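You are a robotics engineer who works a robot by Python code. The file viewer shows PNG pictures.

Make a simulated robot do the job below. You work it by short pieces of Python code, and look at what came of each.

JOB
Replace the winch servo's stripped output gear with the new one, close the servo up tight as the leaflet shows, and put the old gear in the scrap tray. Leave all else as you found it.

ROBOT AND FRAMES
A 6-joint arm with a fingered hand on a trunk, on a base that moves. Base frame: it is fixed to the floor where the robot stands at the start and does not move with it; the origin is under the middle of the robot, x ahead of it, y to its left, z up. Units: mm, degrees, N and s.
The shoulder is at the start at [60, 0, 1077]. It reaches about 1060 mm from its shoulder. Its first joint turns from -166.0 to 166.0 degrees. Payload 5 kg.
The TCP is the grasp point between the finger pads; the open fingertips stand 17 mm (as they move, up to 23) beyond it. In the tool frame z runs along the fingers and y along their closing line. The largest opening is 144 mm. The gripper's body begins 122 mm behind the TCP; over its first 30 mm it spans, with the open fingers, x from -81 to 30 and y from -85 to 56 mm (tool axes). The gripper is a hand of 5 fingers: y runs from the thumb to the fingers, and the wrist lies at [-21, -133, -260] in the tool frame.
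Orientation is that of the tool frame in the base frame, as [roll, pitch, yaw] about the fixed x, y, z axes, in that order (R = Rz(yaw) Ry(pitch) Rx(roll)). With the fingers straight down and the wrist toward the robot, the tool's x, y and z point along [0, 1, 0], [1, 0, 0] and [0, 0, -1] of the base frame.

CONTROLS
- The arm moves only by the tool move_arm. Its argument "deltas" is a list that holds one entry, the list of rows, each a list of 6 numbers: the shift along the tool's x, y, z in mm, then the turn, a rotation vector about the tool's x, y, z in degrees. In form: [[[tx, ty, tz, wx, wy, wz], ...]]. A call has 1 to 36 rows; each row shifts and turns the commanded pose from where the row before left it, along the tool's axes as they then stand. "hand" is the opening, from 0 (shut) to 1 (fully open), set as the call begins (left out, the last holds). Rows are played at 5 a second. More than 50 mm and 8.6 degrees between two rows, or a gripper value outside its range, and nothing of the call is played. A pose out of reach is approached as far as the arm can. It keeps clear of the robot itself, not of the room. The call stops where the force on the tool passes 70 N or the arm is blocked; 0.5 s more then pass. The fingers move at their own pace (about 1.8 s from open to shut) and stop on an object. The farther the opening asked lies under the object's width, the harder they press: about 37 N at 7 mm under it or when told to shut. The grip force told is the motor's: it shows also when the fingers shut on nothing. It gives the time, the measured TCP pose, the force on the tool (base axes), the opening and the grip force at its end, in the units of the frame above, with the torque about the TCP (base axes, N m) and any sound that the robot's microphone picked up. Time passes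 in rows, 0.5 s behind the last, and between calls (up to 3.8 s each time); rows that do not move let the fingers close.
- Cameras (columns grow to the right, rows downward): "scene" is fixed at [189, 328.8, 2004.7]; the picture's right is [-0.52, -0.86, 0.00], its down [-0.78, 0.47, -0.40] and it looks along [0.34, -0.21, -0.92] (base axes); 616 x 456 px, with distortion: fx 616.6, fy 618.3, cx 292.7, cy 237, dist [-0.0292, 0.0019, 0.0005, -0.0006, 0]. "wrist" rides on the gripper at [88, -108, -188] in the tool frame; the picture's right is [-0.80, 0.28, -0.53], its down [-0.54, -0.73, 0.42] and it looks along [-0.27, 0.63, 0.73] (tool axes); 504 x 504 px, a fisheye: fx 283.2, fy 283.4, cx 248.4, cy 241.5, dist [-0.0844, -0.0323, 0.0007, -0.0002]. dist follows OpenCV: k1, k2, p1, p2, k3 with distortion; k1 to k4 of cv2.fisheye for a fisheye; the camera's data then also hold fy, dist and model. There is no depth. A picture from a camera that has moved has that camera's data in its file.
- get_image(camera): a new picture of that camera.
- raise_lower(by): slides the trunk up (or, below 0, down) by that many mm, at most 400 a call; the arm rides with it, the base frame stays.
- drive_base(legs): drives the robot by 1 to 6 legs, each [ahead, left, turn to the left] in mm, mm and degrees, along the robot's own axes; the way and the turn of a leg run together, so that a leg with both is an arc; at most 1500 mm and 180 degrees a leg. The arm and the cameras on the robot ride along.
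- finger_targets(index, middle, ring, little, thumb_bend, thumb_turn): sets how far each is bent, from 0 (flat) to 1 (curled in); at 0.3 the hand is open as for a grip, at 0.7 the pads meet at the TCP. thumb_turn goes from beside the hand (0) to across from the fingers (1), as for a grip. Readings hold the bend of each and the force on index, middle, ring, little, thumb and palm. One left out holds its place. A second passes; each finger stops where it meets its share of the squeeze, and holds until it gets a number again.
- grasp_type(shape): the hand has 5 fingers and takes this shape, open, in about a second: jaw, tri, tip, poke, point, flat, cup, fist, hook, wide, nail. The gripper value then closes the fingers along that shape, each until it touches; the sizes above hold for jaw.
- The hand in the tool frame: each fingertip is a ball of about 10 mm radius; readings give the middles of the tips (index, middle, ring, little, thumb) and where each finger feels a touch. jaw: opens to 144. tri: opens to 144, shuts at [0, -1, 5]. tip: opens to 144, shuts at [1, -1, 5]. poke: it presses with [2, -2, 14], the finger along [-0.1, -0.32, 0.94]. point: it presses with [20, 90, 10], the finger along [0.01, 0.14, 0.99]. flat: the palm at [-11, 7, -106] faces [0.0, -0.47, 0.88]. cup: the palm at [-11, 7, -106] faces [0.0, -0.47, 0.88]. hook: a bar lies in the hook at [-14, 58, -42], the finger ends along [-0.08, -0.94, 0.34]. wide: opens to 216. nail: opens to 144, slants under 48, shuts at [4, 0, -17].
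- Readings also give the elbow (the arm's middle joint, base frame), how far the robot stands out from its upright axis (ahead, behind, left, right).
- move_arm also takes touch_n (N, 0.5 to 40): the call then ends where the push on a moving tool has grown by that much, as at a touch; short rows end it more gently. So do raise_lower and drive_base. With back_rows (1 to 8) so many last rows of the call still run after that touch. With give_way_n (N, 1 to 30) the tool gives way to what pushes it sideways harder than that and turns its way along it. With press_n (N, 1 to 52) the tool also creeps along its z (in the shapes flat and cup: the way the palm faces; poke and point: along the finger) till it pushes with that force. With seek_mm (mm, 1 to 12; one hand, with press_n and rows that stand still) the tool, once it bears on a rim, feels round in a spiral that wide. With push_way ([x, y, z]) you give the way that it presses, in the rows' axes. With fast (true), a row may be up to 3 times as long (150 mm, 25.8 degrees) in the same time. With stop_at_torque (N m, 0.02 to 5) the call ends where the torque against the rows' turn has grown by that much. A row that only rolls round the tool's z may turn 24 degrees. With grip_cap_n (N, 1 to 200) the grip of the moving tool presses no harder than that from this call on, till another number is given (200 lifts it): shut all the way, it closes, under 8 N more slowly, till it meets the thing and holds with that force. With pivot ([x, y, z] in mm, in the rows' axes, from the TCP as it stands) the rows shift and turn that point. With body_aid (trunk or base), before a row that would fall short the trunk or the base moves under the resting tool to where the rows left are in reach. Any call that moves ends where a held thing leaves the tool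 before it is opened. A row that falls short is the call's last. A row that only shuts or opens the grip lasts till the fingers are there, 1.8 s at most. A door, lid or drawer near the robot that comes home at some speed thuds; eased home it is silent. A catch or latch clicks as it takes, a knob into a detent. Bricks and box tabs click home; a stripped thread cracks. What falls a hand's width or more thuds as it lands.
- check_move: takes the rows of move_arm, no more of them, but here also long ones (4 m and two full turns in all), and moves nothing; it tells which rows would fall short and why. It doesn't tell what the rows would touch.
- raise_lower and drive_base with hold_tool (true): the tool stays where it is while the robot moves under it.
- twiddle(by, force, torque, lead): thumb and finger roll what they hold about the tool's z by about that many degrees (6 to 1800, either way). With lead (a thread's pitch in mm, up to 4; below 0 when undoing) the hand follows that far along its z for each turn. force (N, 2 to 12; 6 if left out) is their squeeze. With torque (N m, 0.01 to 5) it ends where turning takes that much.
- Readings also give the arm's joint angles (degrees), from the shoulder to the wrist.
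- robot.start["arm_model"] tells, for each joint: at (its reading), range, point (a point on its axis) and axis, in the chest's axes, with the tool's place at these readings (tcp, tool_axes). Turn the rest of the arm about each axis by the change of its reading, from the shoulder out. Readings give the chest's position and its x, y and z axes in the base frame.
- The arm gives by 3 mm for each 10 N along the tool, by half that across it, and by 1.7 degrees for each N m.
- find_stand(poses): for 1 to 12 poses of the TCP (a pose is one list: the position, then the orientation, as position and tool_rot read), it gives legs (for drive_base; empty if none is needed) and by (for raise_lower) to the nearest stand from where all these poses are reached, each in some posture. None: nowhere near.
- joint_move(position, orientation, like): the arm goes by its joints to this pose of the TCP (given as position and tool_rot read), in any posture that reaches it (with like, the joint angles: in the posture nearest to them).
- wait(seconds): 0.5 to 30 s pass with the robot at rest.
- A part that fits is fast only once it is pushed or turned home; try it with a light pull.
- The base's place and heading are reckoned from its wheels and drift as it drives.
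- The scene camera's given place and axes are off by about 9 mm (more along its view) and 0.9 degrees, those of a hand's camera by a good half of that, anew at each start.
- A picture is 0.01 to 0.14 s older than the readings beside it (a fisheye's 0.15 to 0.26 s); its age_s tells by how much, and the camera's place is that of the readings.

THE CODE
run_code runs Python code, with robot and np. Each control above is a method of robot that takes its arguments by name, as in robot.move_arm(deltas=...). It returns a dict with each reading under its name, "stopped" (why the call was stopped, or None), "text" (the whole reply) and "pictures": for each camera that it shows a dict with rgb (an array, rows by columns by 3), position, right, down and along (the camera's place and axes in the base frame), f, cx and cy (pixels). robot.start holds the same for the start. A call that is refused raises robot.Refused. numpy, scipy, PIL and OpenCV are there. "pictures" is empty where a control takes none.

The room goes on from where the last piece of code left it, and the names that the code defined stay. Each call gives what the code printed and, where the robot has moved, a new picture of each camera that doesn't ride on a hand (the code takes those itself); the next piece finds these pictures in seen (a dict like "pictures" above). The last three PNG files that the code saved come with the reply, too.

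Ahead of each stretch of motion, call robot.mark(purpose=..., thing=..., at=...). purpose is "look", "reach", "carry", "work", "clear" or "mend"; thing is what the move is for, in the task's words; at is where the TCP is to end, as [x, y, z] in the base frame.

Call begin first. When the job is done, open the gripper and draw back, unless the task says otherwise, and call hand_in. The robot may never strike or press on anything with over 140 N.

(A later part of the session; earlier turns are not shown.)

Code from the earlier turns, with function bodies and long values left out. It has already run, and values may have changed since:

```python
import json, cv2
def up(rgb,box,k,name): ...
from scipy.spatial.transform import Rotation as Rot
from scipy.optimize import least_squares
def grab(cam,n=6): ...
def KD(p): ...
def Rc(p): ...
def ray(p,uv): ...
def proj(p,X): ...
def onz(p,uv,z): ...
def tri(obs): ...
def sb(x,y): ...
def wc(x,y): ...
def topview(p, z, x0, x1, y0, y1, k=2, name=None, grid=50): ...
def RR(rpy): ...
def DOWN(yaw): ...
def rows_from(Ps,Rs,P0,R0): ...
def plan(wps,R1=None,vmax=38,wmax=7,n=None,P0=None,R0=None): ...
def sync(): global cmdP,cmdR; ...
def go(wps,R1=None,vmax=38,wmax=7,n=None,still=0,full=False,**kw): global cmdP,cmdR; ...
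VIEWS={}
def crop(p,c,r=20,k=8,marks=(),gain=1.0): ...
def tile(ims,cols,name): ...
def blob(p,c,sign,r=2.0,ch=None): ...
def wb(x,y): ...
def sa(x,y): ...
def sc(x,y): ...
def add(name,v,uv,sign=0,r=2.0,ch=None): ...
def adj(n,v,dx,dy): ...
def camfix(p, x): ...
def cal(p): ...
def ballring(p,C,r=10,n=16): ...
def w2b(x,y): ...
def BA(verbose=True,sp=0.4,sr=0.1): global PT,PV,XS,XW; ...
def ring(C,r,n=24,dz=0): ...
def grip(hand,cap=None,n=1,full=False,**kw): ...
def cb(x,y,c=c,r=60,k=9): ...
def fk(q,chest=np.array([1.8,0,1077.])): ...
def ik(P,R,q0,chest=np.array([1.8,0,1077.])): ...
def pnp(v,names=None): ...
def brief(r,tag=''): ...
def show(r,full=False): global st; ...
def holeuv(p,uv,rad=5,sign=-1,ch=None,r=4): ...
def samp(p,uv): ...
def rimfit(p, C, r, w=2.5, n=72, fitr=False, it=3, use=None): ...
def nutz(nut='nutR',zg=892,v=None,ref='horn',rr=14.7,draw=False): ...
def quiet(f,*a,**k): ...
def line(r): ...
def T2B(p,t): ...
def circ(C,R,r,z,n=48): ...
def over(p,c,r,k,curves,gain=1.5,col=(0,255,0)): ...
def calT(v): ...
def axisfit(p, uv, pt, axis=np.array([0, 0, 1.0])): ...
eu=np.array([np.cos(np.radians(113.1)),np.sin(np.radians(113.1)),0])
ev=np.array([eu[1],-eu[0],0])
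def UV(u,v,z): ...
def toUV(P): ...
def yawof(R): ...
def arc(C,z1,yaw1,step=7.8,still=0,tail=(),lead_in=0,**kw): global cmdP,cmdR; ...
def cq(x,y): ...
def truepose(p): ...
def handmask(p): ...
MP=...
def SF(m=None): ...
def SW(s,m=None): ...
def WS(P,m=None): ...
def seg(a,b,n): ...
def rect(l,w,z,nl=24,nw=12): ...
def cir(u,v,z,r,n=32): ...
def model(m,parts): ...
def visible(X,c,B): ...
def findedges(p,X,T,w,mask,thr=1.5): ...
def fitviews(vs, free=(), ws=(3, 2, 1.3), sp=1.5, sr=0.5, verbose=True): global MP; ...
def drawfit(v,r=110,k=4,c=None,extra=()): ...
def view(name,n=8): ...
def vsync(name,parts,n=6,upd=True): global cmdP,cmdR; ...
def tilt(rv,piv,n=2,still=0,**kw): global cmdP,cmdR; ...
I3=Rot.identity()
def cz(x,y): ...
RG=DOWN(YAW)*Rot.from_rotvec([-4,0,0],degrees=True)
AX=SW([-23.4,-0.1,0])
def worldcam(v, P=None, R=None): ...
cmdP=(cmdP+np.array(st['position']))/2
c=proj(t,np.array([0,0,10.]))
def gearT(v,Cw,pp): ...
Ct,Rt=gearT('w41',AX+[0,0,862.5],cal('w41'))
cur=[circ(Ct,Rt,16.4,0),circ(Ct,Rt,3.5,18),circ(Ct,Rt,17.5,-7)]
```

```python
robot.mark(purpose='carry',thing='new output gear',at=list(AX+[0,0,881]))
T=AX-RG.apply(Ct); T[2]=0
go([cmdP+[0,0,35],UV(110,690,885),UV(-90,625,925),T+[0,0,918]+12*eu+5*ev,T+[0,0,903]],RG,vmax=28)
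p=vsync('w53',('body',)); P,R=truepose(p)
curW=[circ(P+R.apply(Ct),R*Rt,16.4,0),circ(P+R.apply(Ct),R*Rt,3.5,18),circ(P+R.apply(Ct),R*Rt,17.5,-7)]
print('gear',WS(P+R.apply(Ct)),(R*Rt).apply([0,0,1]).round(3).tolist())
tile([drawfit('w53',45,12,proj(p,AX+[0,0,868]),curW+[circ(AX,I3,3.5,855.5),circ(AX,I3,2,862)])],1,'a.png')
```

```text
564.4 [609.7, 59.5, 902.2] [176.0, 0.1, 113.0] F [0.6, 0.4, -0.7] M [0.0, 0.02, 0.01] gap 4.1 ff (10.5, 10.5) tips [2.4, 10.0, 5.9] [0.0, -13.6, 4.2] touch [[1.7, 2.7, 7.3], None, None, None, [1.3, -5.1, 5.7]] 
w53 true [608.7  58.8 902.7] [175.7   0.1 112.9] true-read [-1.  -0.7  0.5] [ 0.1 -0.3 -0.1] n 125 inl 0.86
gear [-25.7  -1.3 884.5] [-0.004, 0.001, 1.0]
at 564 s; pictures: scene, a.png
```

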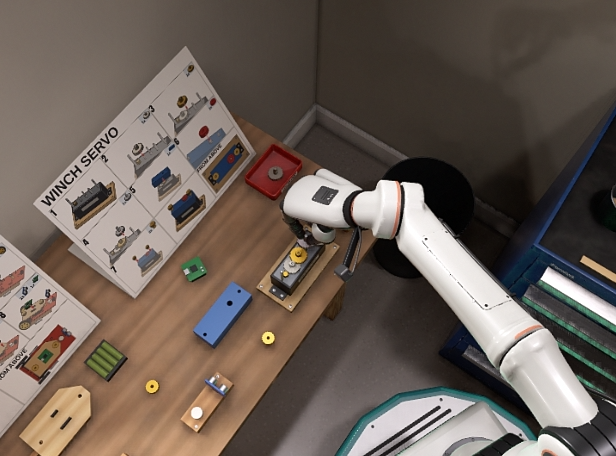

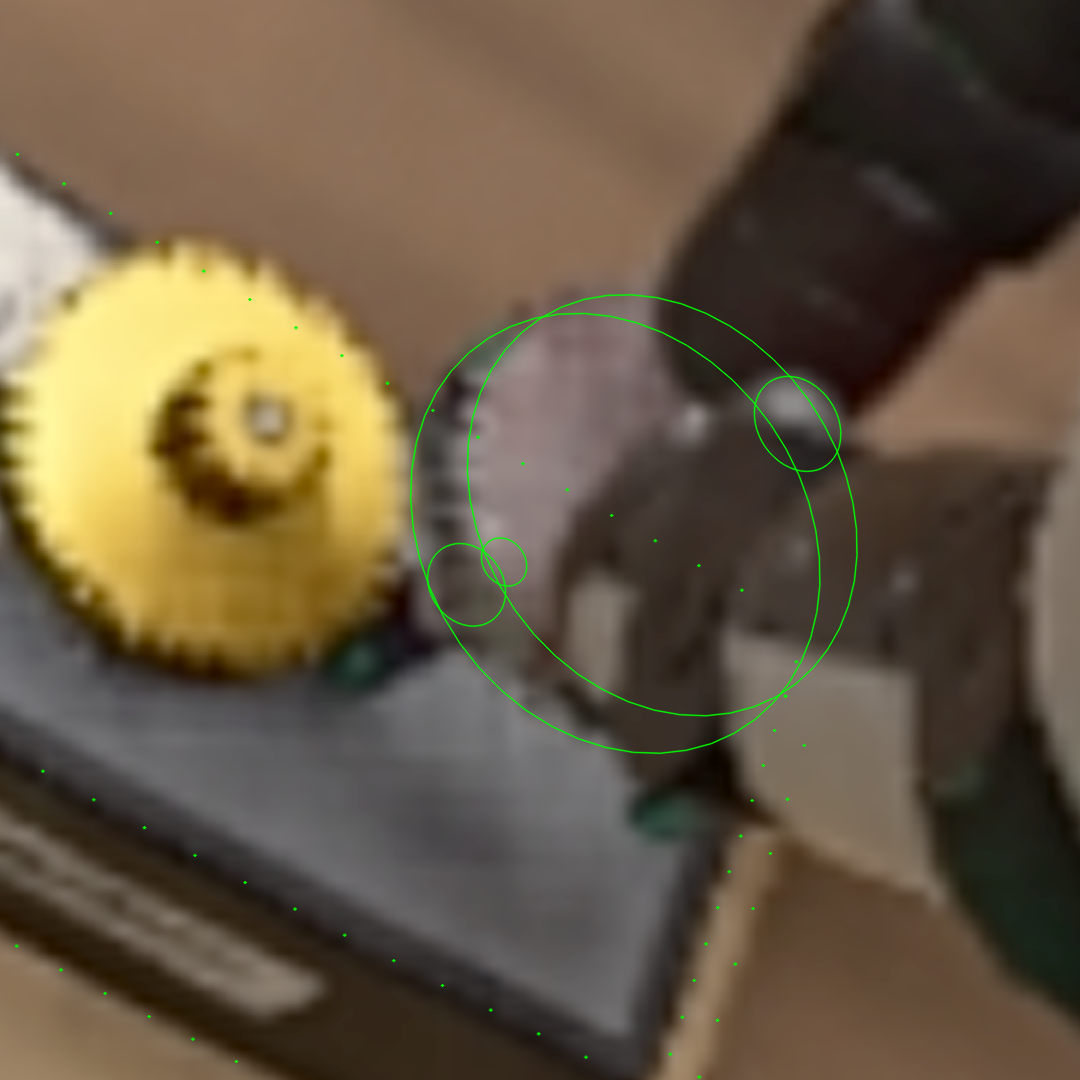

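```python
MP.update(bl=62.7,bw=24.6,ml=62.7,mw=24.6,gu=0.,gz=853.,gr=16.5,wu=22.5,wz=845.)
def model(m,parts):
    E=rect(m['pl'],m['pw'],m['pz'])+rect(m['ml'],m['mw'],m['pz'])
    B=[([-m['ml'],-m['mw'],m['pz']],[m['ml'],m['mw'],m['cz'] if 'cover' in parts or 'coverbox' in parts else m['bz']])]
    if 'cover' in parts: E+=rect(m['cl'],m['cw'],m['cz'])
    if 'body' in parts:
        E+=rect(m['bl'],m['bw'],m['bz']); B+=[([-41,-17,846],[40,17,863])]
    if 'horn' in parts: E+=[cir(m['hu'],0,m['hz'],m['hr'],40)]; B+=[([m['hu']-14,-14,m['cz']+1],[m['hu']+14,14,m['hz']])]
    for k,s in(('nutL',1),('nutR',-1)):
        if k in parts: B+=[([s*m['su']-13,-13,m['cz']+10],[s*m['su']+13,13,897])]
    return np.vstack([e[0] for e in E]),np.vstack([e[1] for e in E]),B
vs={'w2':('cover','horn','nutL','nutR'),'w4':('cover','horn','nutL','nutR'),'w13':('cover','horn','nutL'),'w14':('cover','horn','nutL'),'w18':('cover','horn'),'w22':('cover','horn'),'w25':('cover','horn'),'w34':('cover',),
    'w39':('body',),'w40':('body',),'w41':('body',),'w42':('body',),'w53':('body',)}
fitviews(vs,free=('pl','pw','pz','cl','cw','hu','hz','ml','mw','bl','bw','bz'),ws=(2.2,1.6,1.2))
print({k:round(float(v),2) for k,v in MP.items()})
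for v in('w39','w40','w41','w42','w53'):
    p=cal(v); o=[]
    for u,z,r in((0,863,3),(22.5,855,2.5),(54.5,879.4,4)):
        uv=holeuv(p,proj(p,SW([u,0,z])),sign=1,r=r,ch=[0,0,1] if u==0 else None); o.append(WS(onz(p,uv,z)))
    print(v,*o)
tile([drawfit(v,100,3.6,proj(cal(v),SW([10,0,840]))) for v in('w39','w41','w42','w53')],2,'a.png')
```

```text
w2 true [620.2  37.  924.7] [-179.8    0.1  112.5] true-read [0.4 0.7 0.3] [-0.1 -0.1  0.2] n 150 inl 0.99
w4 true [627.4  39.1 900.1] [ 179.6    1.3 -168.7] true-read [ 1.8 -0.  -1.7] [ 0.1 -0.  -1. ] n 139 inl 0.96
w13 true [581.2 137.  920.2] [179.8   0.   20.1] true-read [-1.4  0.8  1.2] [0.1 0.2 0.2] n 135 inl 0.90
w14 true [580.2 134.6 892.9] [ 180.    -0.1 -162. ] true-read [ 0.9  0.4 -1.5] [0.1 0.  0. ] n 162 inl 0.97
w18 true [612.4  60.2 907.8] [-179.7   -0.3  112.9] true-read [ 0.7 -0.6 -0.4] [0.1 0.  0.2] n 149 inl 1.00
w22 true [610.9  63.1 883.8] [-179.8   -0.   112.9] true-read [0.8 0.1 0.1] [0.1 0.1 0.2] n 141 inl 0.98
w25 true [610.2  62.2 901.8] [-180.    -0.1  112.7] true-read [ 0.4 -1.1  0. ] [0.2 0.  0. ] n 148 inl 0.97
w34 true [600.8  83.3 906.9] [179.3  -0.1 113. ] true-read [-0.7  0.4 -1.1] [ 0.2 -0.1  0.2] n 114 inl 0.89
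w39 true [609.2  62.3 915.2] [-179.7   -0.2  113. ] true-read [ 0.5  1.5 -0.1] [0.1 0.1 0.2] n 103 inl 0.95
w40 true [611.   61.2 890.5] [176.4   0.4 112.6] true-read [ 0.4 -0.6 -0.5] [-0.2  0.2  0.3] n 109 inl 0.99
w41 true [609.6  61.9 880.3] [176.2   0.  112.6] true-read [ 0.5 -0.1 -0.5] [-0.1  0.2  0.1] n 106 inl 0.98
w42 true [610.6  62.9 911.5] [176.1   0.  112.6] true-read [ 0.3  0.6 -0.8] [-0.   0.1  0.1] n 115 inl 0.98
w53 true [609.4  59.3 902.7] [176.1   0.2 113. ] true-read [-0.3 -0.2  0.5] [-0.1  0.   0. ] n 113 inl 0.97
{'x': 599.85, 'y': 84.05, 'a': 112.8, 'pl': 87.56, 'pw': 44.64, 'pz': 789.86, 'cl': 62.89, 'cw': 24.65, 'cz': 868.9, 'bz': 835.31, 'su': 54.5, 'sz': 879.4, 'hu': -23.2, 'hz': 880.61, 'hr': 14.81, 'bl': 62.88, 'bw': 24.0, 'ml': 62.36, 'mw': 24.29, 'gu': 0.0, 'gz': 853.0, 'gr': 16.5, 'wu': 22.5, 'wz': 845.0}
w39 [  1.6  -2.5 863. ] [ 22.5  -4.5 855. ] [ 54.8  -0.2 879.4]
w40 [ -0.9   0.3 863. ] [ 25.2  -0.3 855. ] [ 54.9   0.  879.4]
w41 [ -1.1   0.4 863. ] [ 22.6  -4.1 855. ] [ 54.8   0.3 879.4]
w42 [ -0.   -3.1 863. ] [ 24.8  -2.3 855. ] [ 54.8   0.2 879.4]
w53 [  0.8  -3.  863. ] [ 21.7   2.4 855. ] [ 54.9  -0.2 879.4]
at 564 s; pictures: a.png
```

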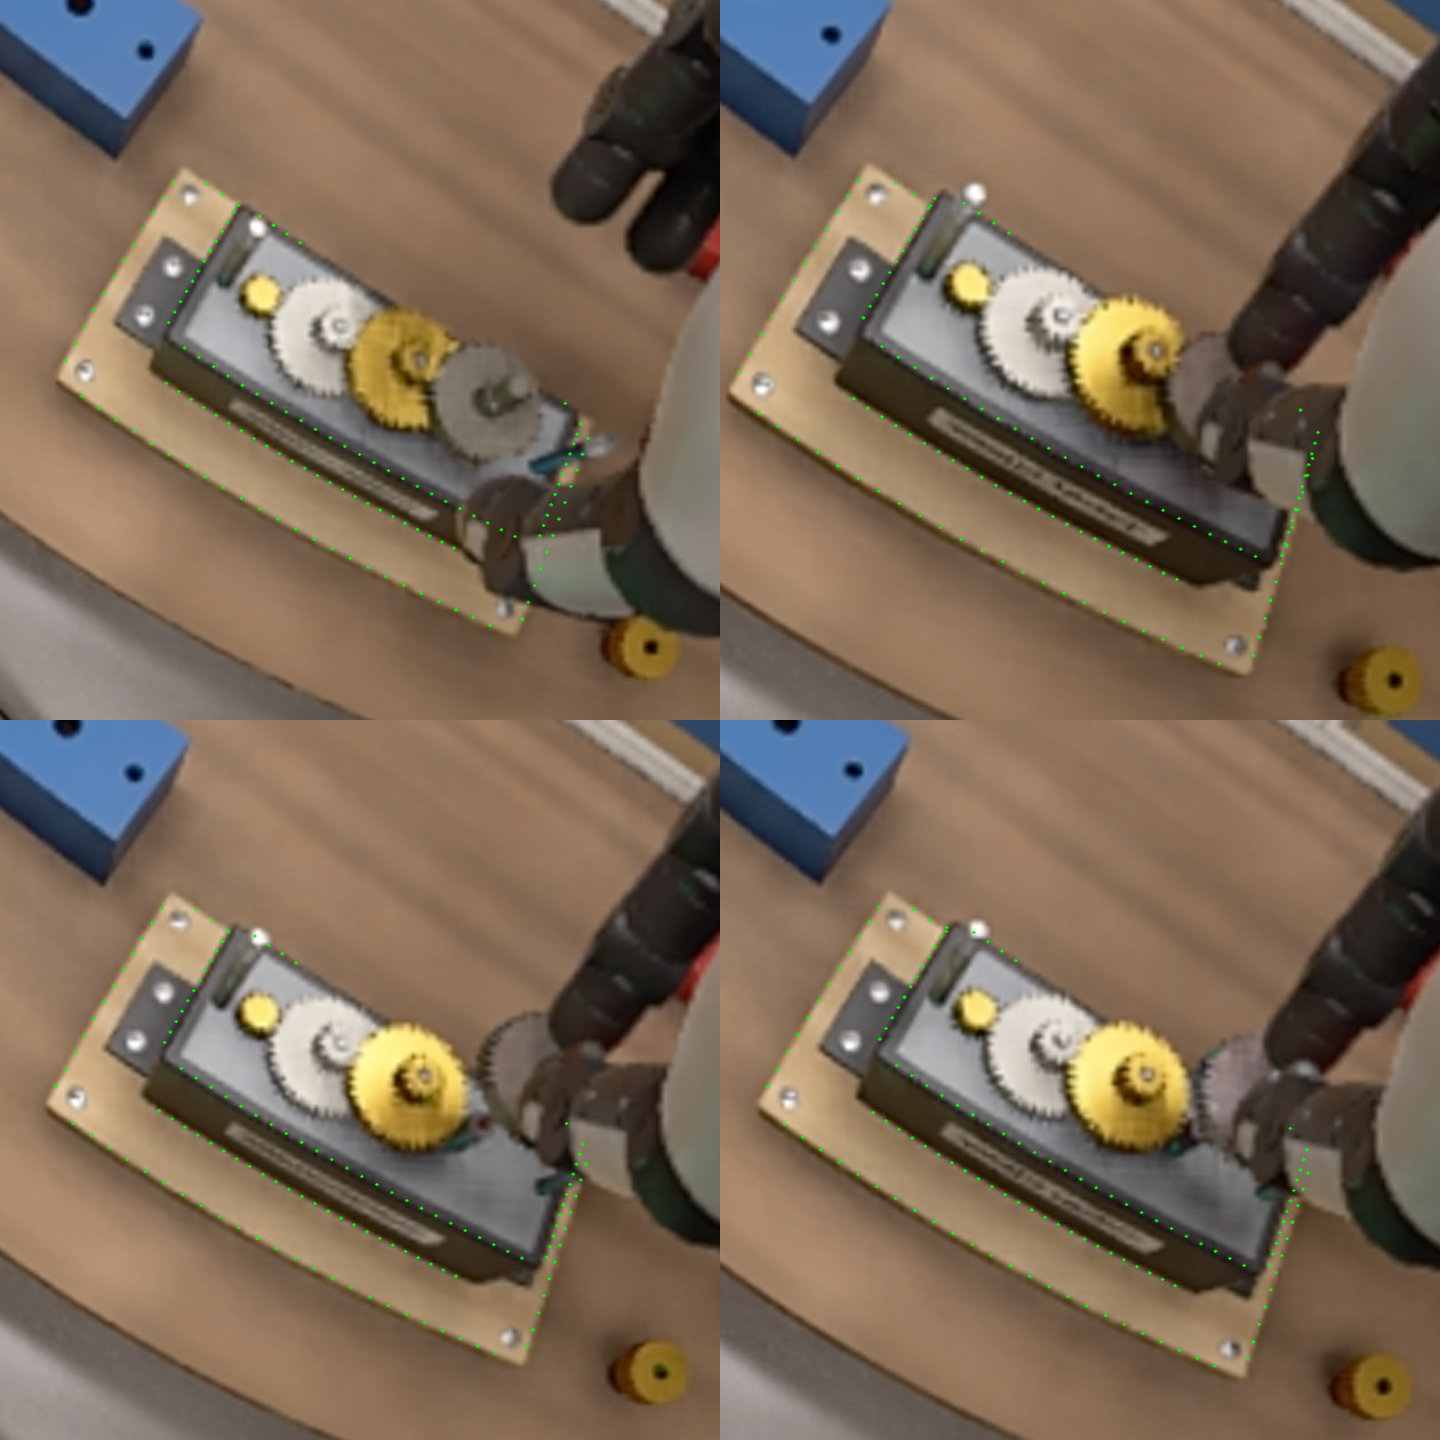

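```python
AX=SW([-23.2,0,0])
p=cal('w42'); uv=holeuv(p,proj(p,AX+[0,0,856]),sign=-1,r=2.5,ch=[0,.5,.5]); print('pin',WS(axisfit(p,uv,AX)),[WS(onz(p,uv,z)) for z in(855,858,861)])
ims=[over(p,proj(p,AX+[0,0,850]),18,17,[circ(AX,I3,3,855.5),circ(AX,I3,2,858),circ(AX,I3,3,834)],1.3)]
P1,R1=truepose(cal('w41')); Ct=R1.inv().apply(AX+[0,0,862.5]-P1); Rt=R1.inv(); print(Ct)
def gearfit(v,C0,r=16.6):
    # rim of the disc's top in the tool frame, on the side that the camera sees
    t=calT(v); ph=np.radians(np.arange(-35,86,3.)); U=Rt.apply(np.outer(np.cos(ph),eu)+np.outer(np.sin(ph),ev)); s=np.arange(-4,6,.1)
    X=C0+U[:,None,:]*(r+s)[None,:,None]; I=samp(t,proj(t,X.reshape(-1,3)).reshape(len(ph),len(s),2)); return I
for v in('w41','w42','w52','w53'):
    I=gearfit(v,Ct); ims.append(cv2.resize(np.clip(I*1.6,0,255).astype(np.uint8),(612,612),interpolation=cv2.INTER_LINEAR)); cv2.line(ims[-1],(245,0),(245,612),(0,255,0),1)
p=cal('w41'); ims.append(over(p,proj(p,AX+[0,0,866]),30.6,10,[circ(AX,I3,16.6,862.5),circ(AX,I3,3.7,880.5),circ(AX,I3,17.5,855.5)],1.5))
tile(ims,3,'a.png')
```

```text
pin [-23.2   0.  855.8] [array([-23.4,   0.4, 855. ]), array([-22.4,  -1. , 858. ]), array([-21.4,  -2.5, 861. ])]
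[ 1.  -1.5 17.8]
at 564 s; pictures: a.png
```

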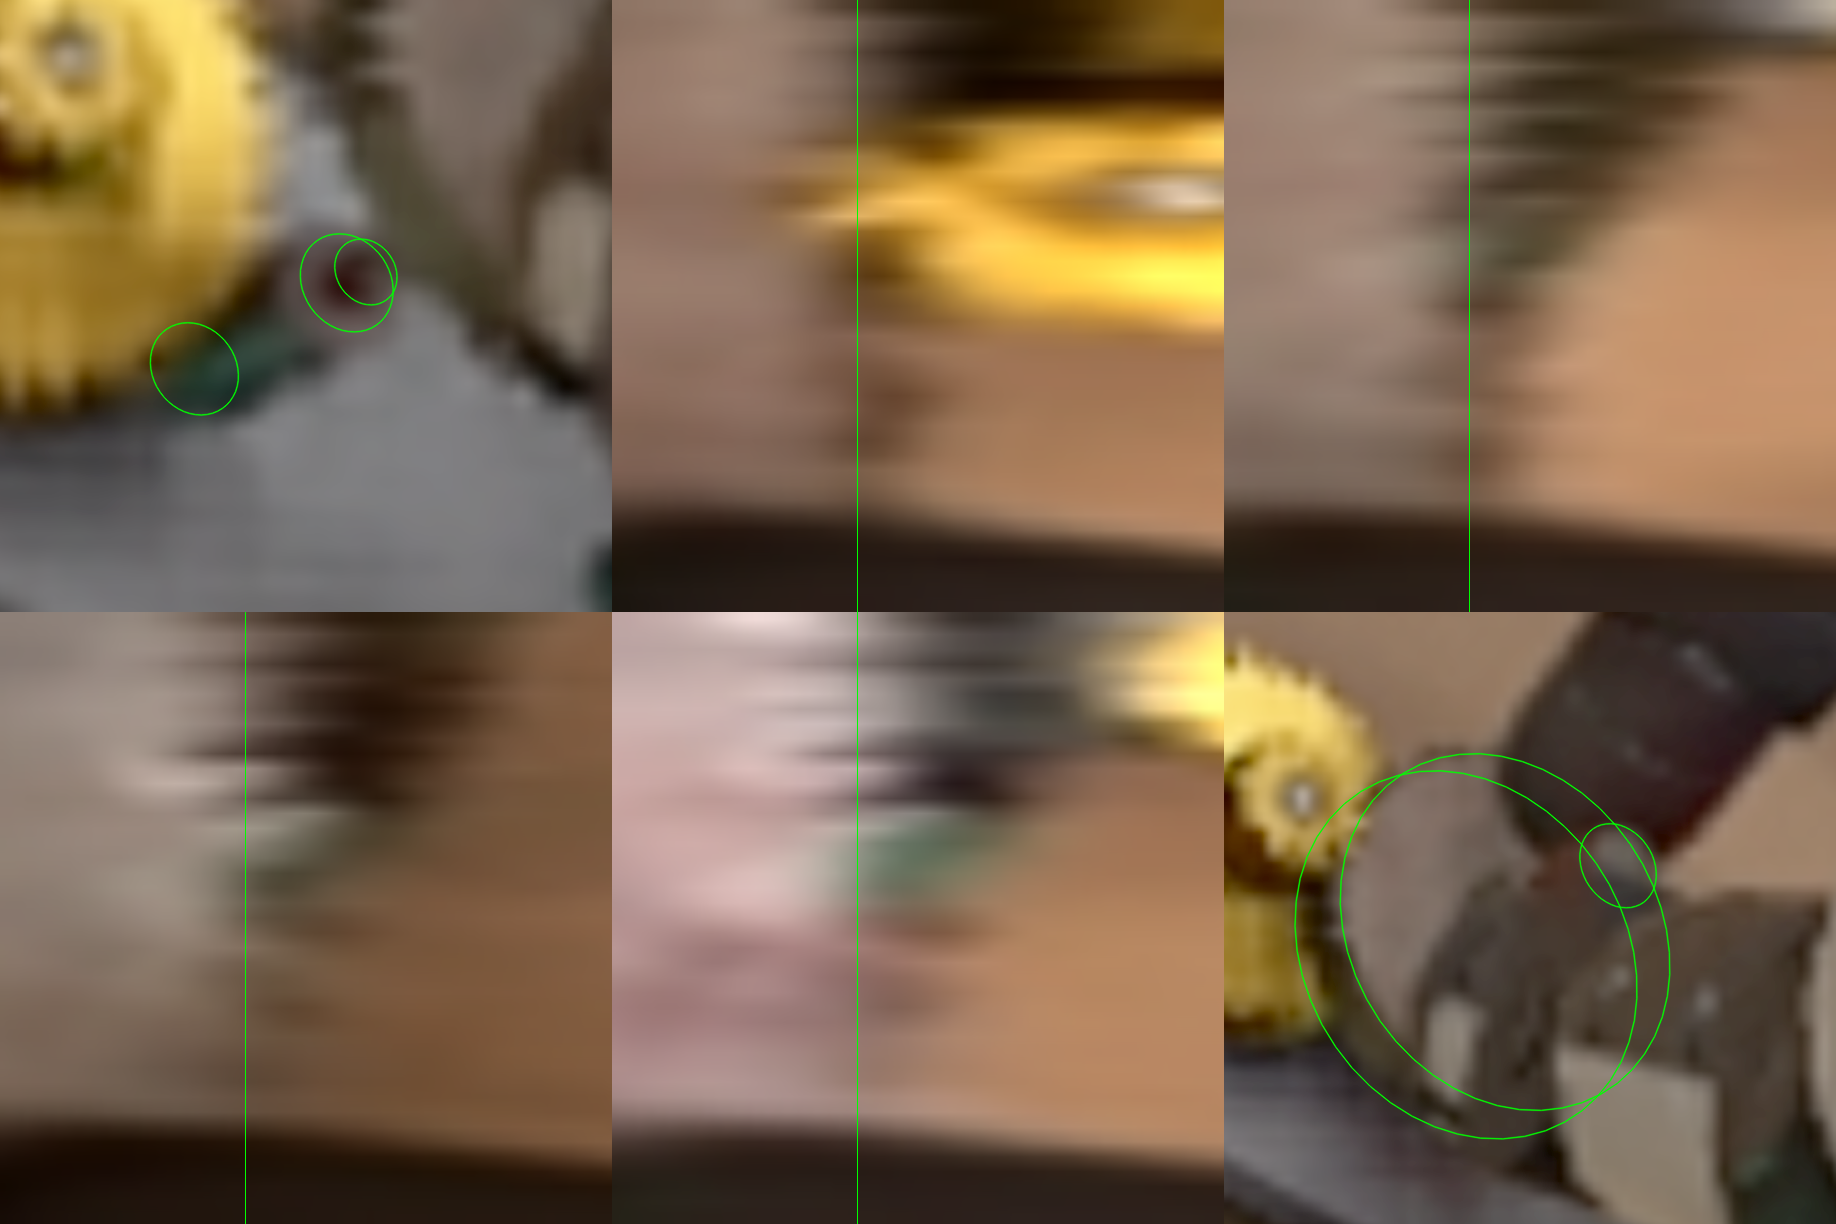

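```python
CtN=Ct+[.2,.4,0]
cmdP,cmdR=truepose(cal('w53'))
def gearpos(v):
    P,R=truepose(cal(v)); return WS(P+R.apply(CtN))
go([AX+[0,0,872]-R1.apply(CtN)],R1,vmax=6,touch_n=2)
p=vsync('w54',('body',),upd=False); print(gearpos('w54'))
P,R=truepose(p); Cw=P+R.apply(CtN)
tile([drawfit('w54',45,12,proj(p,AX+[0,0,868]),[circ(Cw,I3,16.6,0),circ(Cw,I3,3.7,18),circ(Cw,I3,17.5,-7)])],1,'a.png')
```

```text
565.6 [608.4, 63.7, 889.3] [176.0, 0.0, 113.0] F [0.3, -0.1, -0.4] M [0.01, -0.02, 0.03] gap 4.1 ff (10.5, 10.4) tips [2.4, 10.0, 5.9] [0.0, -13.6, 4.2] touch [[1.0, 3.5, 7.0], None, None, None, [0.5, -4.7, 6.0]] 
w54 true [609.9  63.2 890.4] [176.    0.2 113.1] true-read [ 1.5 -0.5  1.1] [-0.2 -0.1  0.1] n 110 inl 0.97
[-22.    1.3 872.6]
at 566 s; pictures: scene, a.png
```

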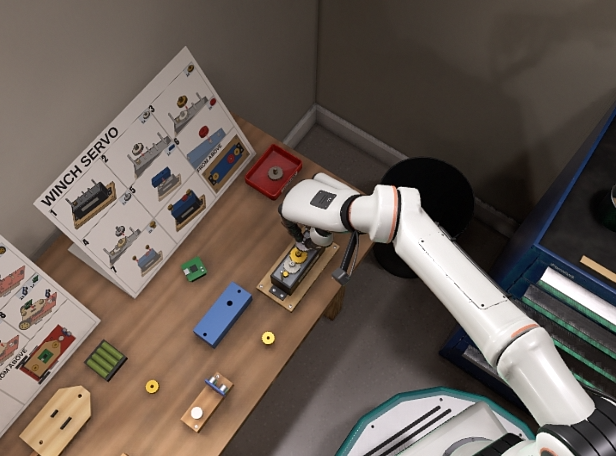

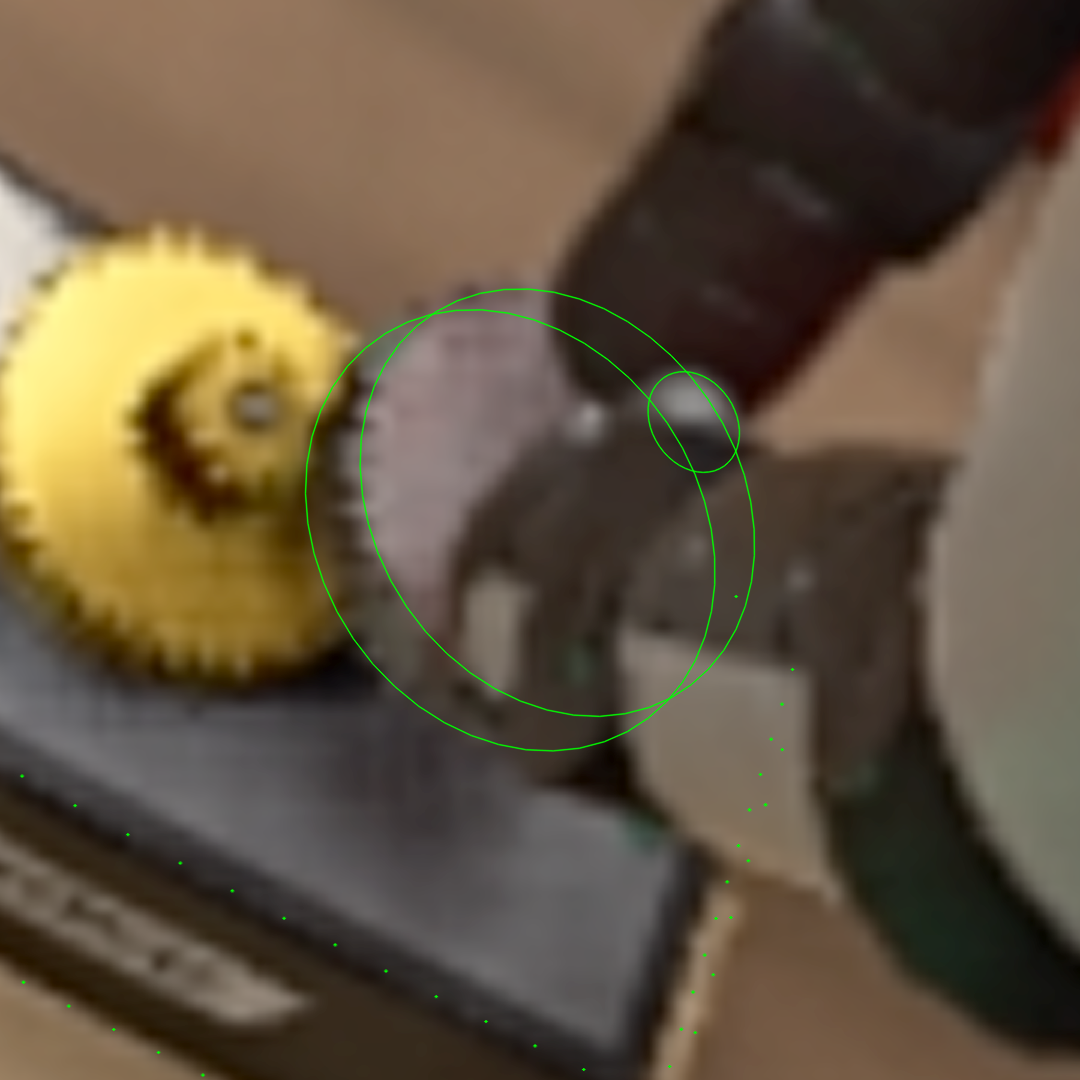

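```python
def nudge(du,dv,dz,n=2,still=1,**kw):
    return go([cmdP+np.array([du,dv,dz])@SF()[1]],n=n,still=still,**kw)
nudge(-1.2,-1.3,-1.2)
p=vsync('w55',('body',),upd=False); print(gearpos('w55'))
```

```text
566.3 [609.9, 61.7, 888.1] [176.0, 0.0, 113.0] F [-0.3, -0.4, -0.8] M [0.0, 0.02, -0.01] gap 4.1 ff (10.5, 10.5) tips [2.4, 10.0, 5.9] [0.0, -13.6, 4.2] touch [[1.1, 3.4, 7.0], None, None, None, [1.0, -4.3, 6.4]] 
w55 true [609.6  62.6 888.5] [176.   -0.  113.1] true-read [-0.3  0.9  0.4] [-0.   0.   0.1] n 109 inl 0.97
[-22.4   0.8 870.6]
at 566 s; pictures: scene
```

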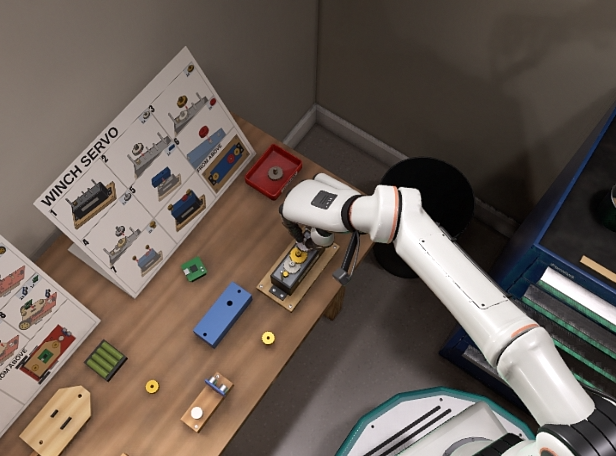

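```python
robot.mark(purpose='work',thing='new output gear',at=list(AX+[0,0,880]))
nudge(-.8,-.8,0,n=1,still=1)
p=vsync('w56',('body',),upd=False); print(gearpos('w56'))
r=nudge(0,0,-10,n=14,still=0,touch_n=2.0)
p=vsync('w57',('body',),upd=False); print(gearpos('w57'))
tile([drawfit(v,36,10,proj(cal(v),AX+[0,0,866]),[circ(AX,I3,16.6,862.5),circ(AX,I3,3.7,880.5),circ(AX,I3,17.5,855.5)]) for v in('w41','w57')],2,'a.png')
```

```text
566.8 [610.4, 61.1, 889.2] [176.0, 0.1, 113.0] F [0.1, 1.2, -1.0] M [0.02, 0.0, 0.0] gap 4.1 ff (10.5, 10.5) tips [2.4, 10.0, 5.9] [0.0, -13.6, 4.2] touch [[0.6, 2.8, 7.8], None, None, None, [1.5, -5.6, 6.0]] 
w56 true [609.3  61.5 887.4] [176.2   0.  113.1] true-read [-1.1  0.4 -1.8] [-0.   0.2  0.1] n 110 inl 0.97
[-23.3   0.1 869.6]
stopped in row 12: the force on the tool changed by as much as was asked; the commanded pose now lies on the row's line, as far along as the tool got 569.8 [610.0, 59.2, 881.9] [176.0, 0.0, 113.0] F [1.0, 0.0, -0.6] M [0.0, -0.01, 0.02] gap 4.3 ff (11.6, 10.7) tips [2.4, 10.0, 5.9] [1.1, -13.1, 4.2] touch [[1.8, 4.4, 7.1], None, None, None, [1.4, -5.6, 6.3]] {'stopped in row 12': "the force on the tool changed by as much as was asked; the commanded pose now lies on the row's line, as far along as the tool got"}
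w57 true [609.   60.2 880.4] [176.3   0.  113.1] true-read [-1.   1.  -1.5] [-0.1  0.2  0.1] n 105 inl 0.99
[-24.4  -0.8 862.6]
at 570 s; pictures: scene, a.png
```

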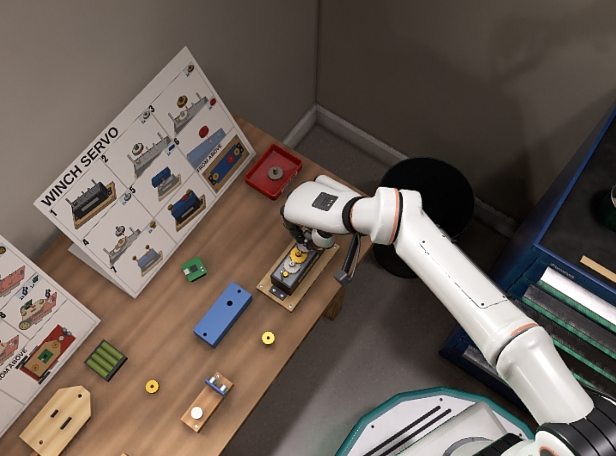

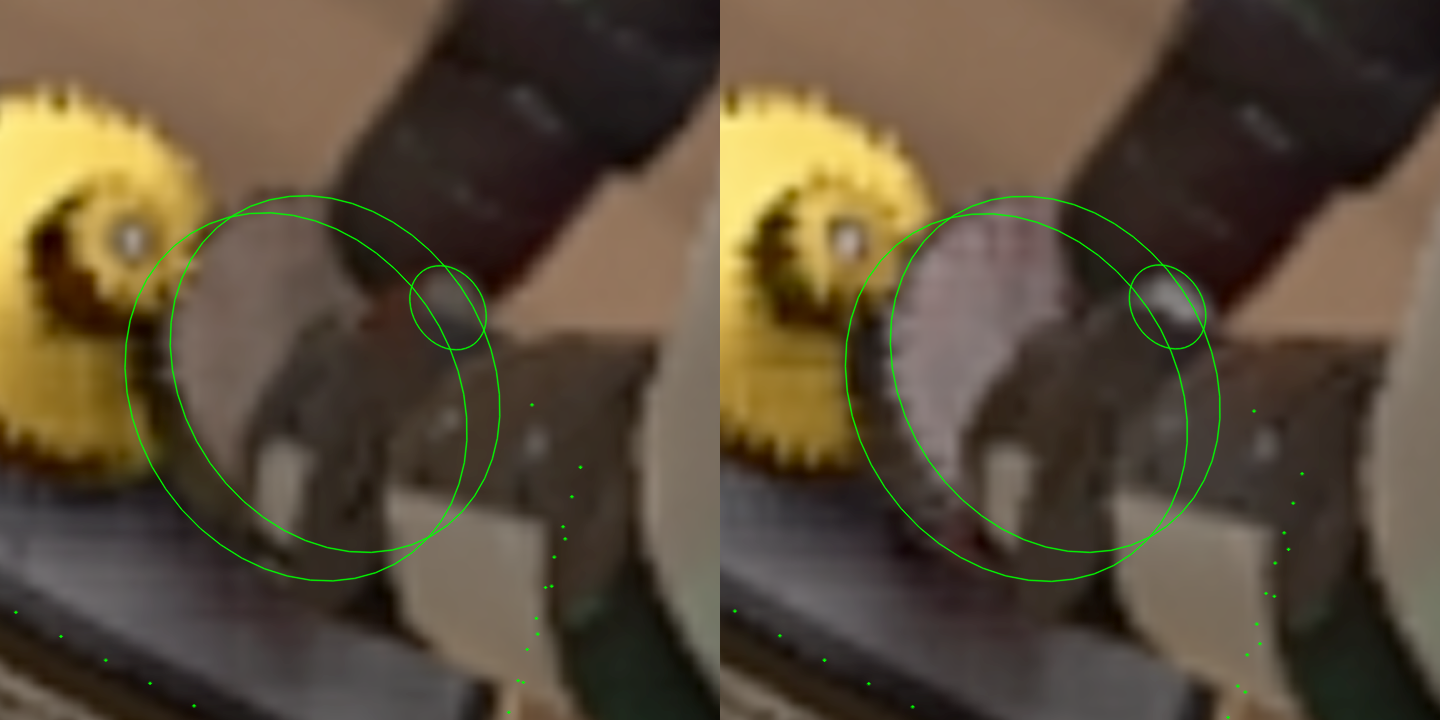

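```python
cmdP,cmdR=truepose(cal('w57'))
r=nudge(.8,.5,-2.0,n=3,still=3)
p=vsync('w58',('body',),upd=False); print(gearpos('w58'))
robot.mark(purpose='clear',thing='new output gear',at=list(AX+[0,0,915]))
grip(0.15,None,2)
go([cmdP+[0,0,37]],vmax=14)
p=vsync('w59',('body',))
tile([drawfit(v,45,8,proj(cal(v),SW([-8,0,860])),[circ(AX,I3,16.6,862.5),circ(AX,I3,3.7,880.5),circ(AX,I3,17.5,855.5),circ(SW([-.3,0,0]),I3,16.6,854)]) for v in('w39','w59')],2,'a.png')
```

```text
571.1 [609.0, 61.3, 881.2] [175.9, 0.1, 113.0] F [0.94, 0.22, 2.7] M [-0.02, 0.0, -0.02] gap 4.3 ff (12.1, 11.4) tips [2.4, 10.0, 5.9] [1.1, -13.1, 4.2] touch [[0.6, 3.8, 6.4], None, None, None, [1.1, -6.0, 7.2]] 
w58 true [608.4  61.  880.1] [176.1   0.2 113. ] true-read [-0.6 -0.3 -1.1] [-0.2  0.2  0. ] n 105 inl 1.00
[-23.4  -0.9 862.2]
 572.8 [608.8, 60.5, 879.3] [176.0, 0.1, 113.0] F [0.53, 0.28, 0.93] M [0.02, -0.03, -0.03] gap 22.6 ff (0.1, 0.1)  
 574.1 [608.2, 60.9, 916.3] [176.0, 0.1, 113.0] F [0.1, -0.2, 0.1] M [-0.03, 0.02, 0.03] gap 22.5 ff (0.0, 0.0)  
w59 true [608.3  61.1 914. ] [176.   0. 113.] true-read [ 0.1  0.2 -2.3] [0.1 0.  0. ] n 110 inl 0.97
at 574 s; pictures: scene, a.png
```

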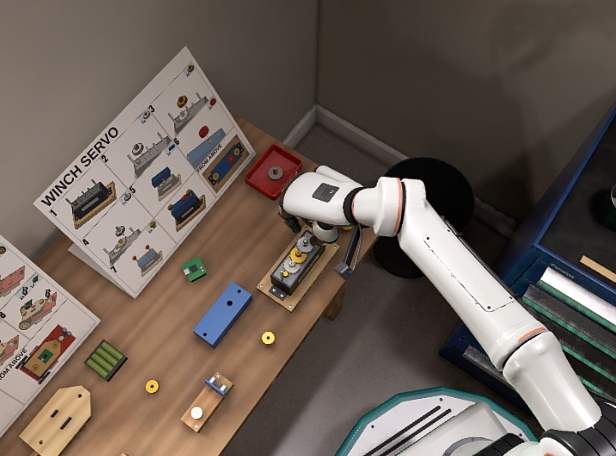

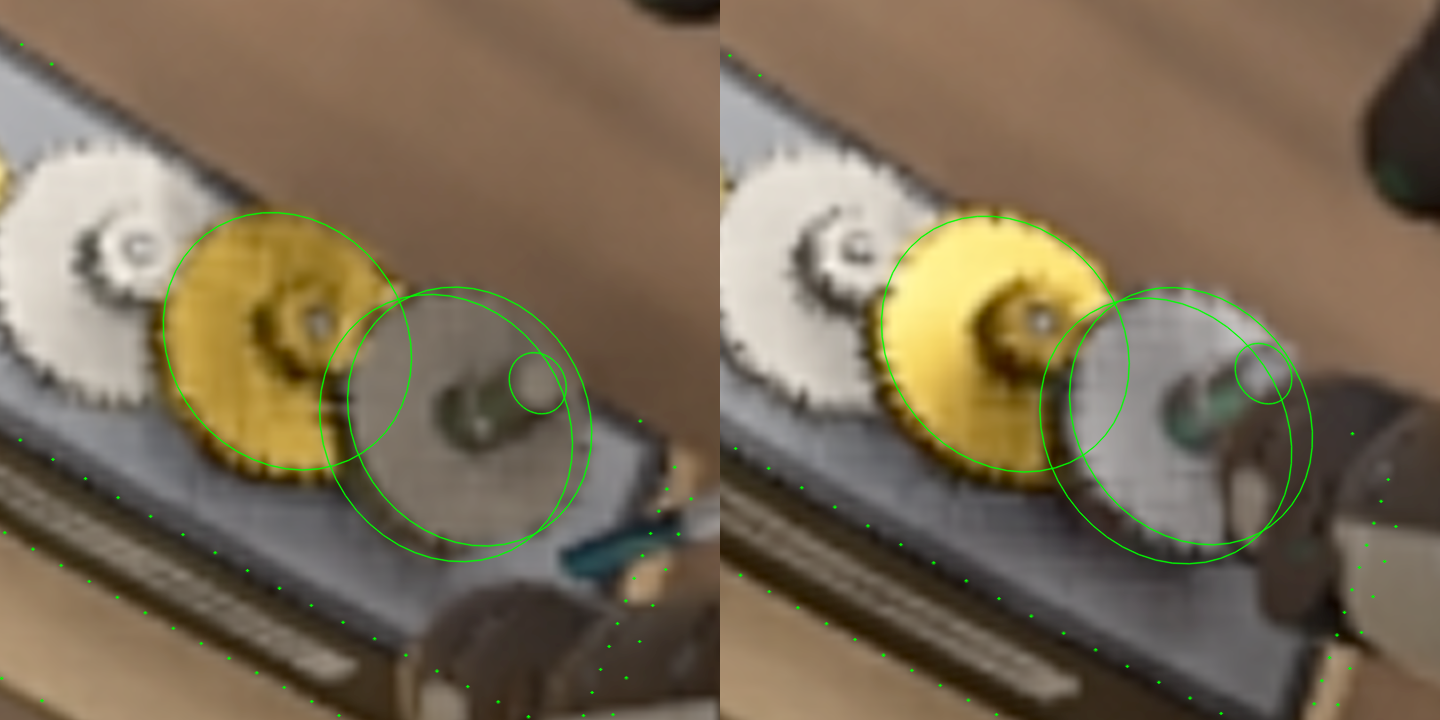

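```python
robot.mark(purpose='reach',thing='blue cover',at=[590,268,807])
show(robot.grasp_type(shape='tri'))
PC,RC_=truepose(cal('w38')); print(PC,RC_.as_euler('xyz',degrees=True))
go([UV(-110,605,922),UV(-10,642,890),PC+[0,0,32]],RC_,vmax=28,hand=0.46)
def coverfit(v,x0=None,ws=(4,2.5,1.5),P0=None,R0=None,level=False):
    # the cover's pose in the tool frame of view v
    t=calT(v); t['f32']=t['rgb'].astype(np.float32); mask=handmask(VIEWS[v]); l,w,h=MP['cl'],MP['cw'],MP['cz']-MP['bz']
    E=rect(l,w,0,40,20)+rect(l,w,-h,40,20)+[cir(54.5,0,0,3.5,24)]+[seg([a*l,b*w,0],[a*l,b*w,-h],8) for a in(1,) for b in(1,-1)]
    X=np.vstack([e[0] for e in E]); T=np.vstack([e[1] for e in E]); x=np.zeros(6)
    def pose(x): return P0+x[3:],Rot.from_rotvec(x[:3],degrees=True)*R0
    for wd in ws:
        P,R=pose(x); M=R.as_matrix()*[1,-1,1]  # columns: u, v, up
        e,n,ok=findedges(t,P+X@M.T,T@M.T,wd,mask); ok&=visible(X,(t['position']-P)@M,[([-l,-w,-h],[l,w,0])])
        def f(x):
            P,R=pose(x); M=R.as_matrix()*[1,-1,1]; d=((proj(t,P+X[ok]@M.T)-e[ok])*n[ok]).sum(1)/.3
            return np.r_[np.sign(d)*np.sqrt(2*np.log1p(d*d/2)),x[:2]/(.15 if level else .7),x[2]/1.5,x[3:]/1.5]
        s=least_squares(f,x); x=s.x
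    P,R=pose(x); M=R.as_matrix()*[1,-1,1]
    im=crop(t,proj(t,P+M@[25,0,-10]),65,5.5,proj(t,P+X[ok]@M.T),1.3)
    print(v,'cover in tool',P,'rot',np.round((R*REFC[1].inv()).as_rotvec(degrees=True),2).tolist(),'n',ok.sum(),'inl %.2f'%np.mean(np.abs(s.fun[:-6])<1.2))
    return P,R,im
P,R=GRIP_COVER=truepose(cal('w35')); RS=Rot.from_euler('z',MP['a'],degrees=True)
REFC=(R.inv().apply(SW([0,0,MP['cz']])-P),R.inv()*RS); print(REFC[0])
F35=coverfit('w35',P0=REFC[0],R0=REFC[1]); F36=coverfit('w36',P0=REFC[0],R0=REFC[1]); F38=coverfit('w38',P0=REFC[0],R0=REFC[1])
view('w60'); F60=coverfit('w60',P0=REFC[0]+[0,0,32],R0=REFC[1],level=True)
tile([F35[2],F36[2],F38[2],F60[2]],2,'a.png')
```

```text
575.0 [608.3, 61.1, 915.9] [176.0, 0.0, 113.0] F [-0.1, -0.4, -0.2] M [0.0, -0.01, 0.01] gap 134.9 ff [0.0, 0.0, 0.0, 0.0, 0.0]  
[590.  268.3 806.5] [-179.7    0.   113.1]
 578.3 [592.0, 269.6, 841.0] [-179.4, -0.2, 112.4] F [1.3, -0.6, 0.2] M [0.04, 0.0, 0.0] gap 67.0 ff [0.1, 0.0, 0.0, 0.1, 0.0]  
[-0.1 -0.3 -5.7]
w35 cover in tool [-0.2 -0.3 -5.7] rot [0.0, 0.54, -0.16] n 122 inl 0.79
w36 cover in tool [-0.2 -2.1 -9.3] rot [0.34, -3.86, 1.77] n 123 inl 0.66
w38 cover in tool [ 0.3 -1.4 -7.4] rot [0.23, 0.24, -0.24] n 133 inl 0.86
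w60 cover in tool [ 0.2 -3.3 27.2] rot [0.03, 0.0, -0.56] n 146 inl 0.93
at 578 s; pictures: scene, a.png
```

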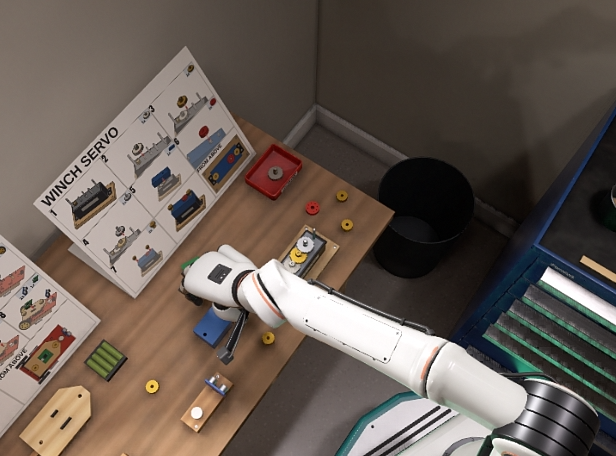

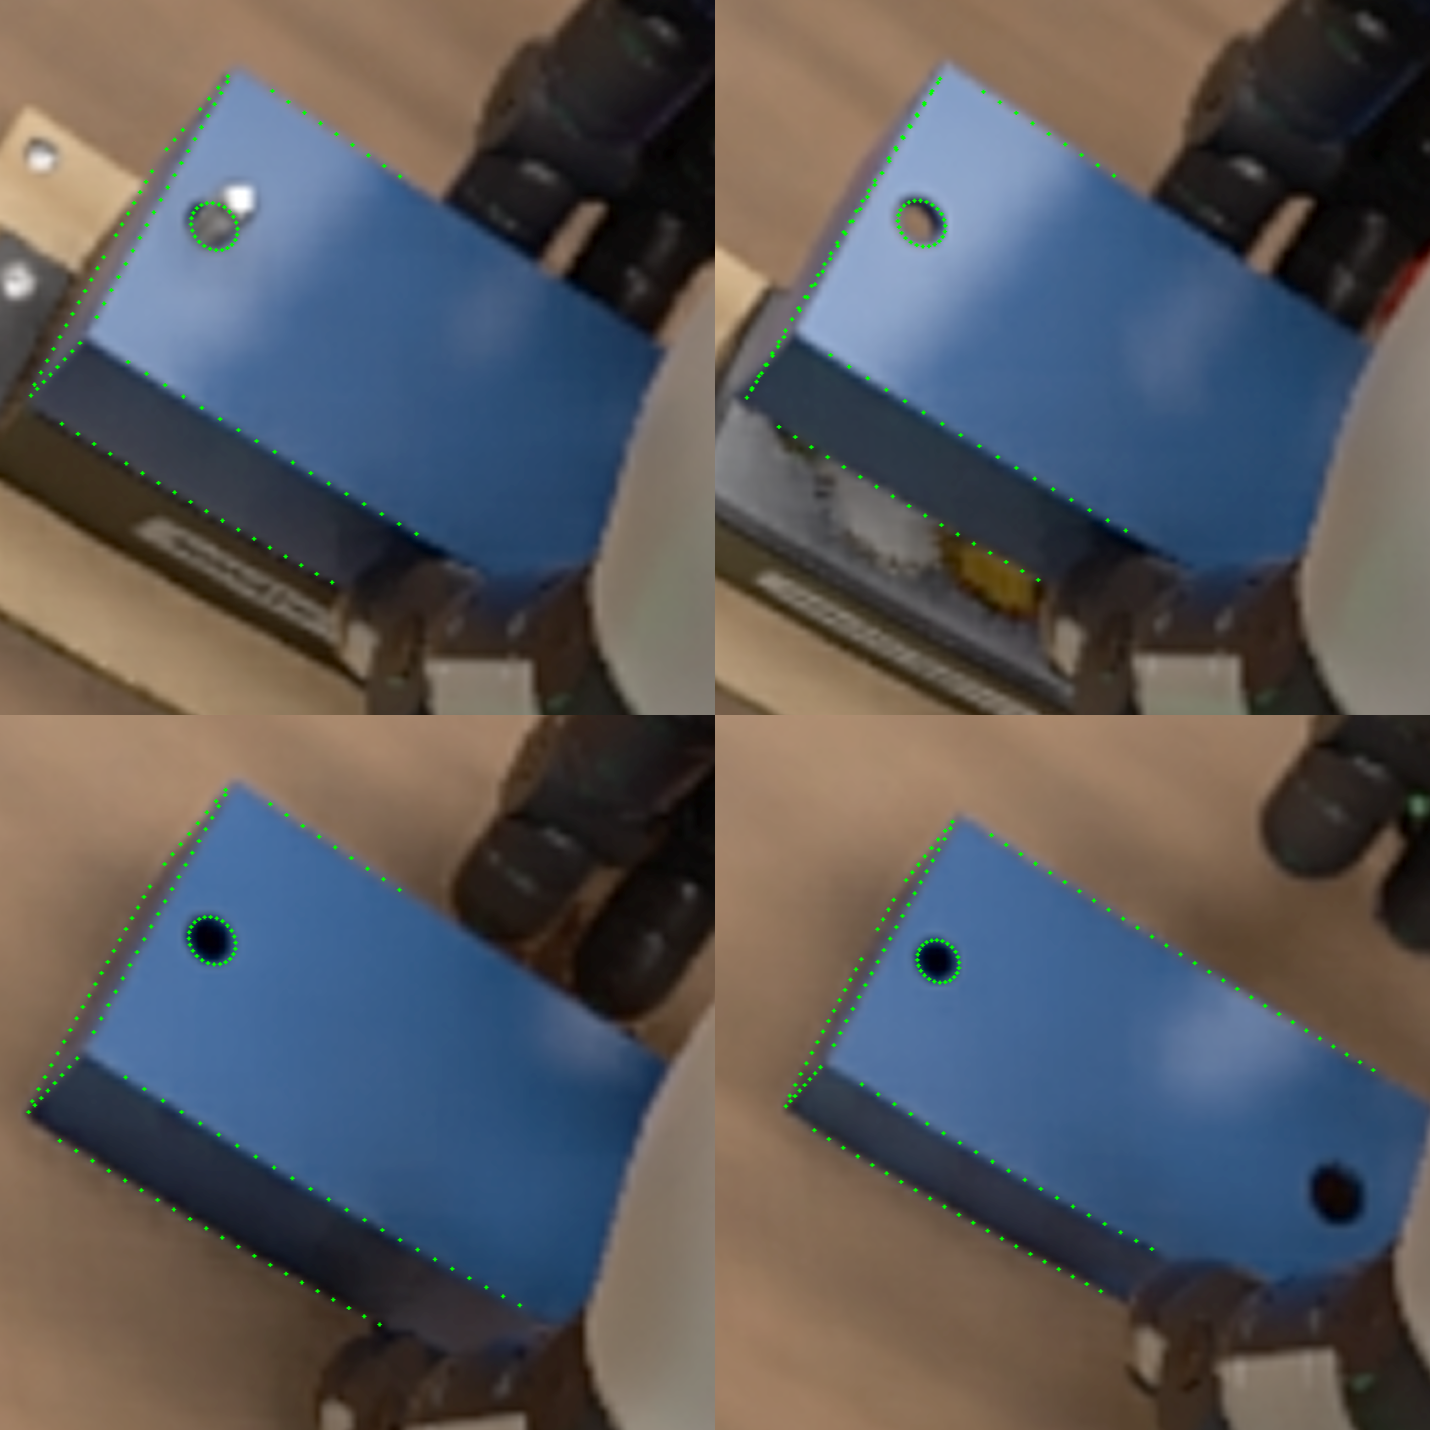

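```python
go([cmdP+cmdR.apply([0.3,-2.4,33.3])],cmdR*Rot.from_rotvec([0,0,-.5],degrees=True),vmax=10,touch_n=5)
grip(0,12,4)
view('w61'); F61=coverfit('w61',ws=(2,1.5,1.2),P0=REFC[0]+[0,-.5,-.5],R0=REFC[1],level=True)
tile([F35[2],F61[2]],2,'a.png')
```

```text
580.3 [589.1, 268.0, 806.9] [-179.4, -0.2, 112.9] F [-0.5, -0.6, -0.6] M [-0.01, -0.02, 0.0] gap 67.0 ff [0.0, 0.0, 0.1, 0.1, 0.0]  
 582.5 [589.1, 267.9, 806.9] [-179.4, -0.2, 112.9] F [0.07, -0.05, 0.2] M [-0.03, 0.01, -0.03] gap 45.2 ff [5.5, 5.3, 0.0, 0.0, 11.1] tips [12.5, 30.4, 5.4] [-0.8, -35.6, 3.6] touch [[13.1, 22.9, 4.8], [-11.7, 23.4, 5.2], None, None, [-0.6, -26.9, 4.5]] 
w61 cover in tool [-1.1 -2.1 -7.9] rot [0.01, 0.01, -0.68] n 122 inl 0.89
at 582 s; pictures: scene, a.png
```

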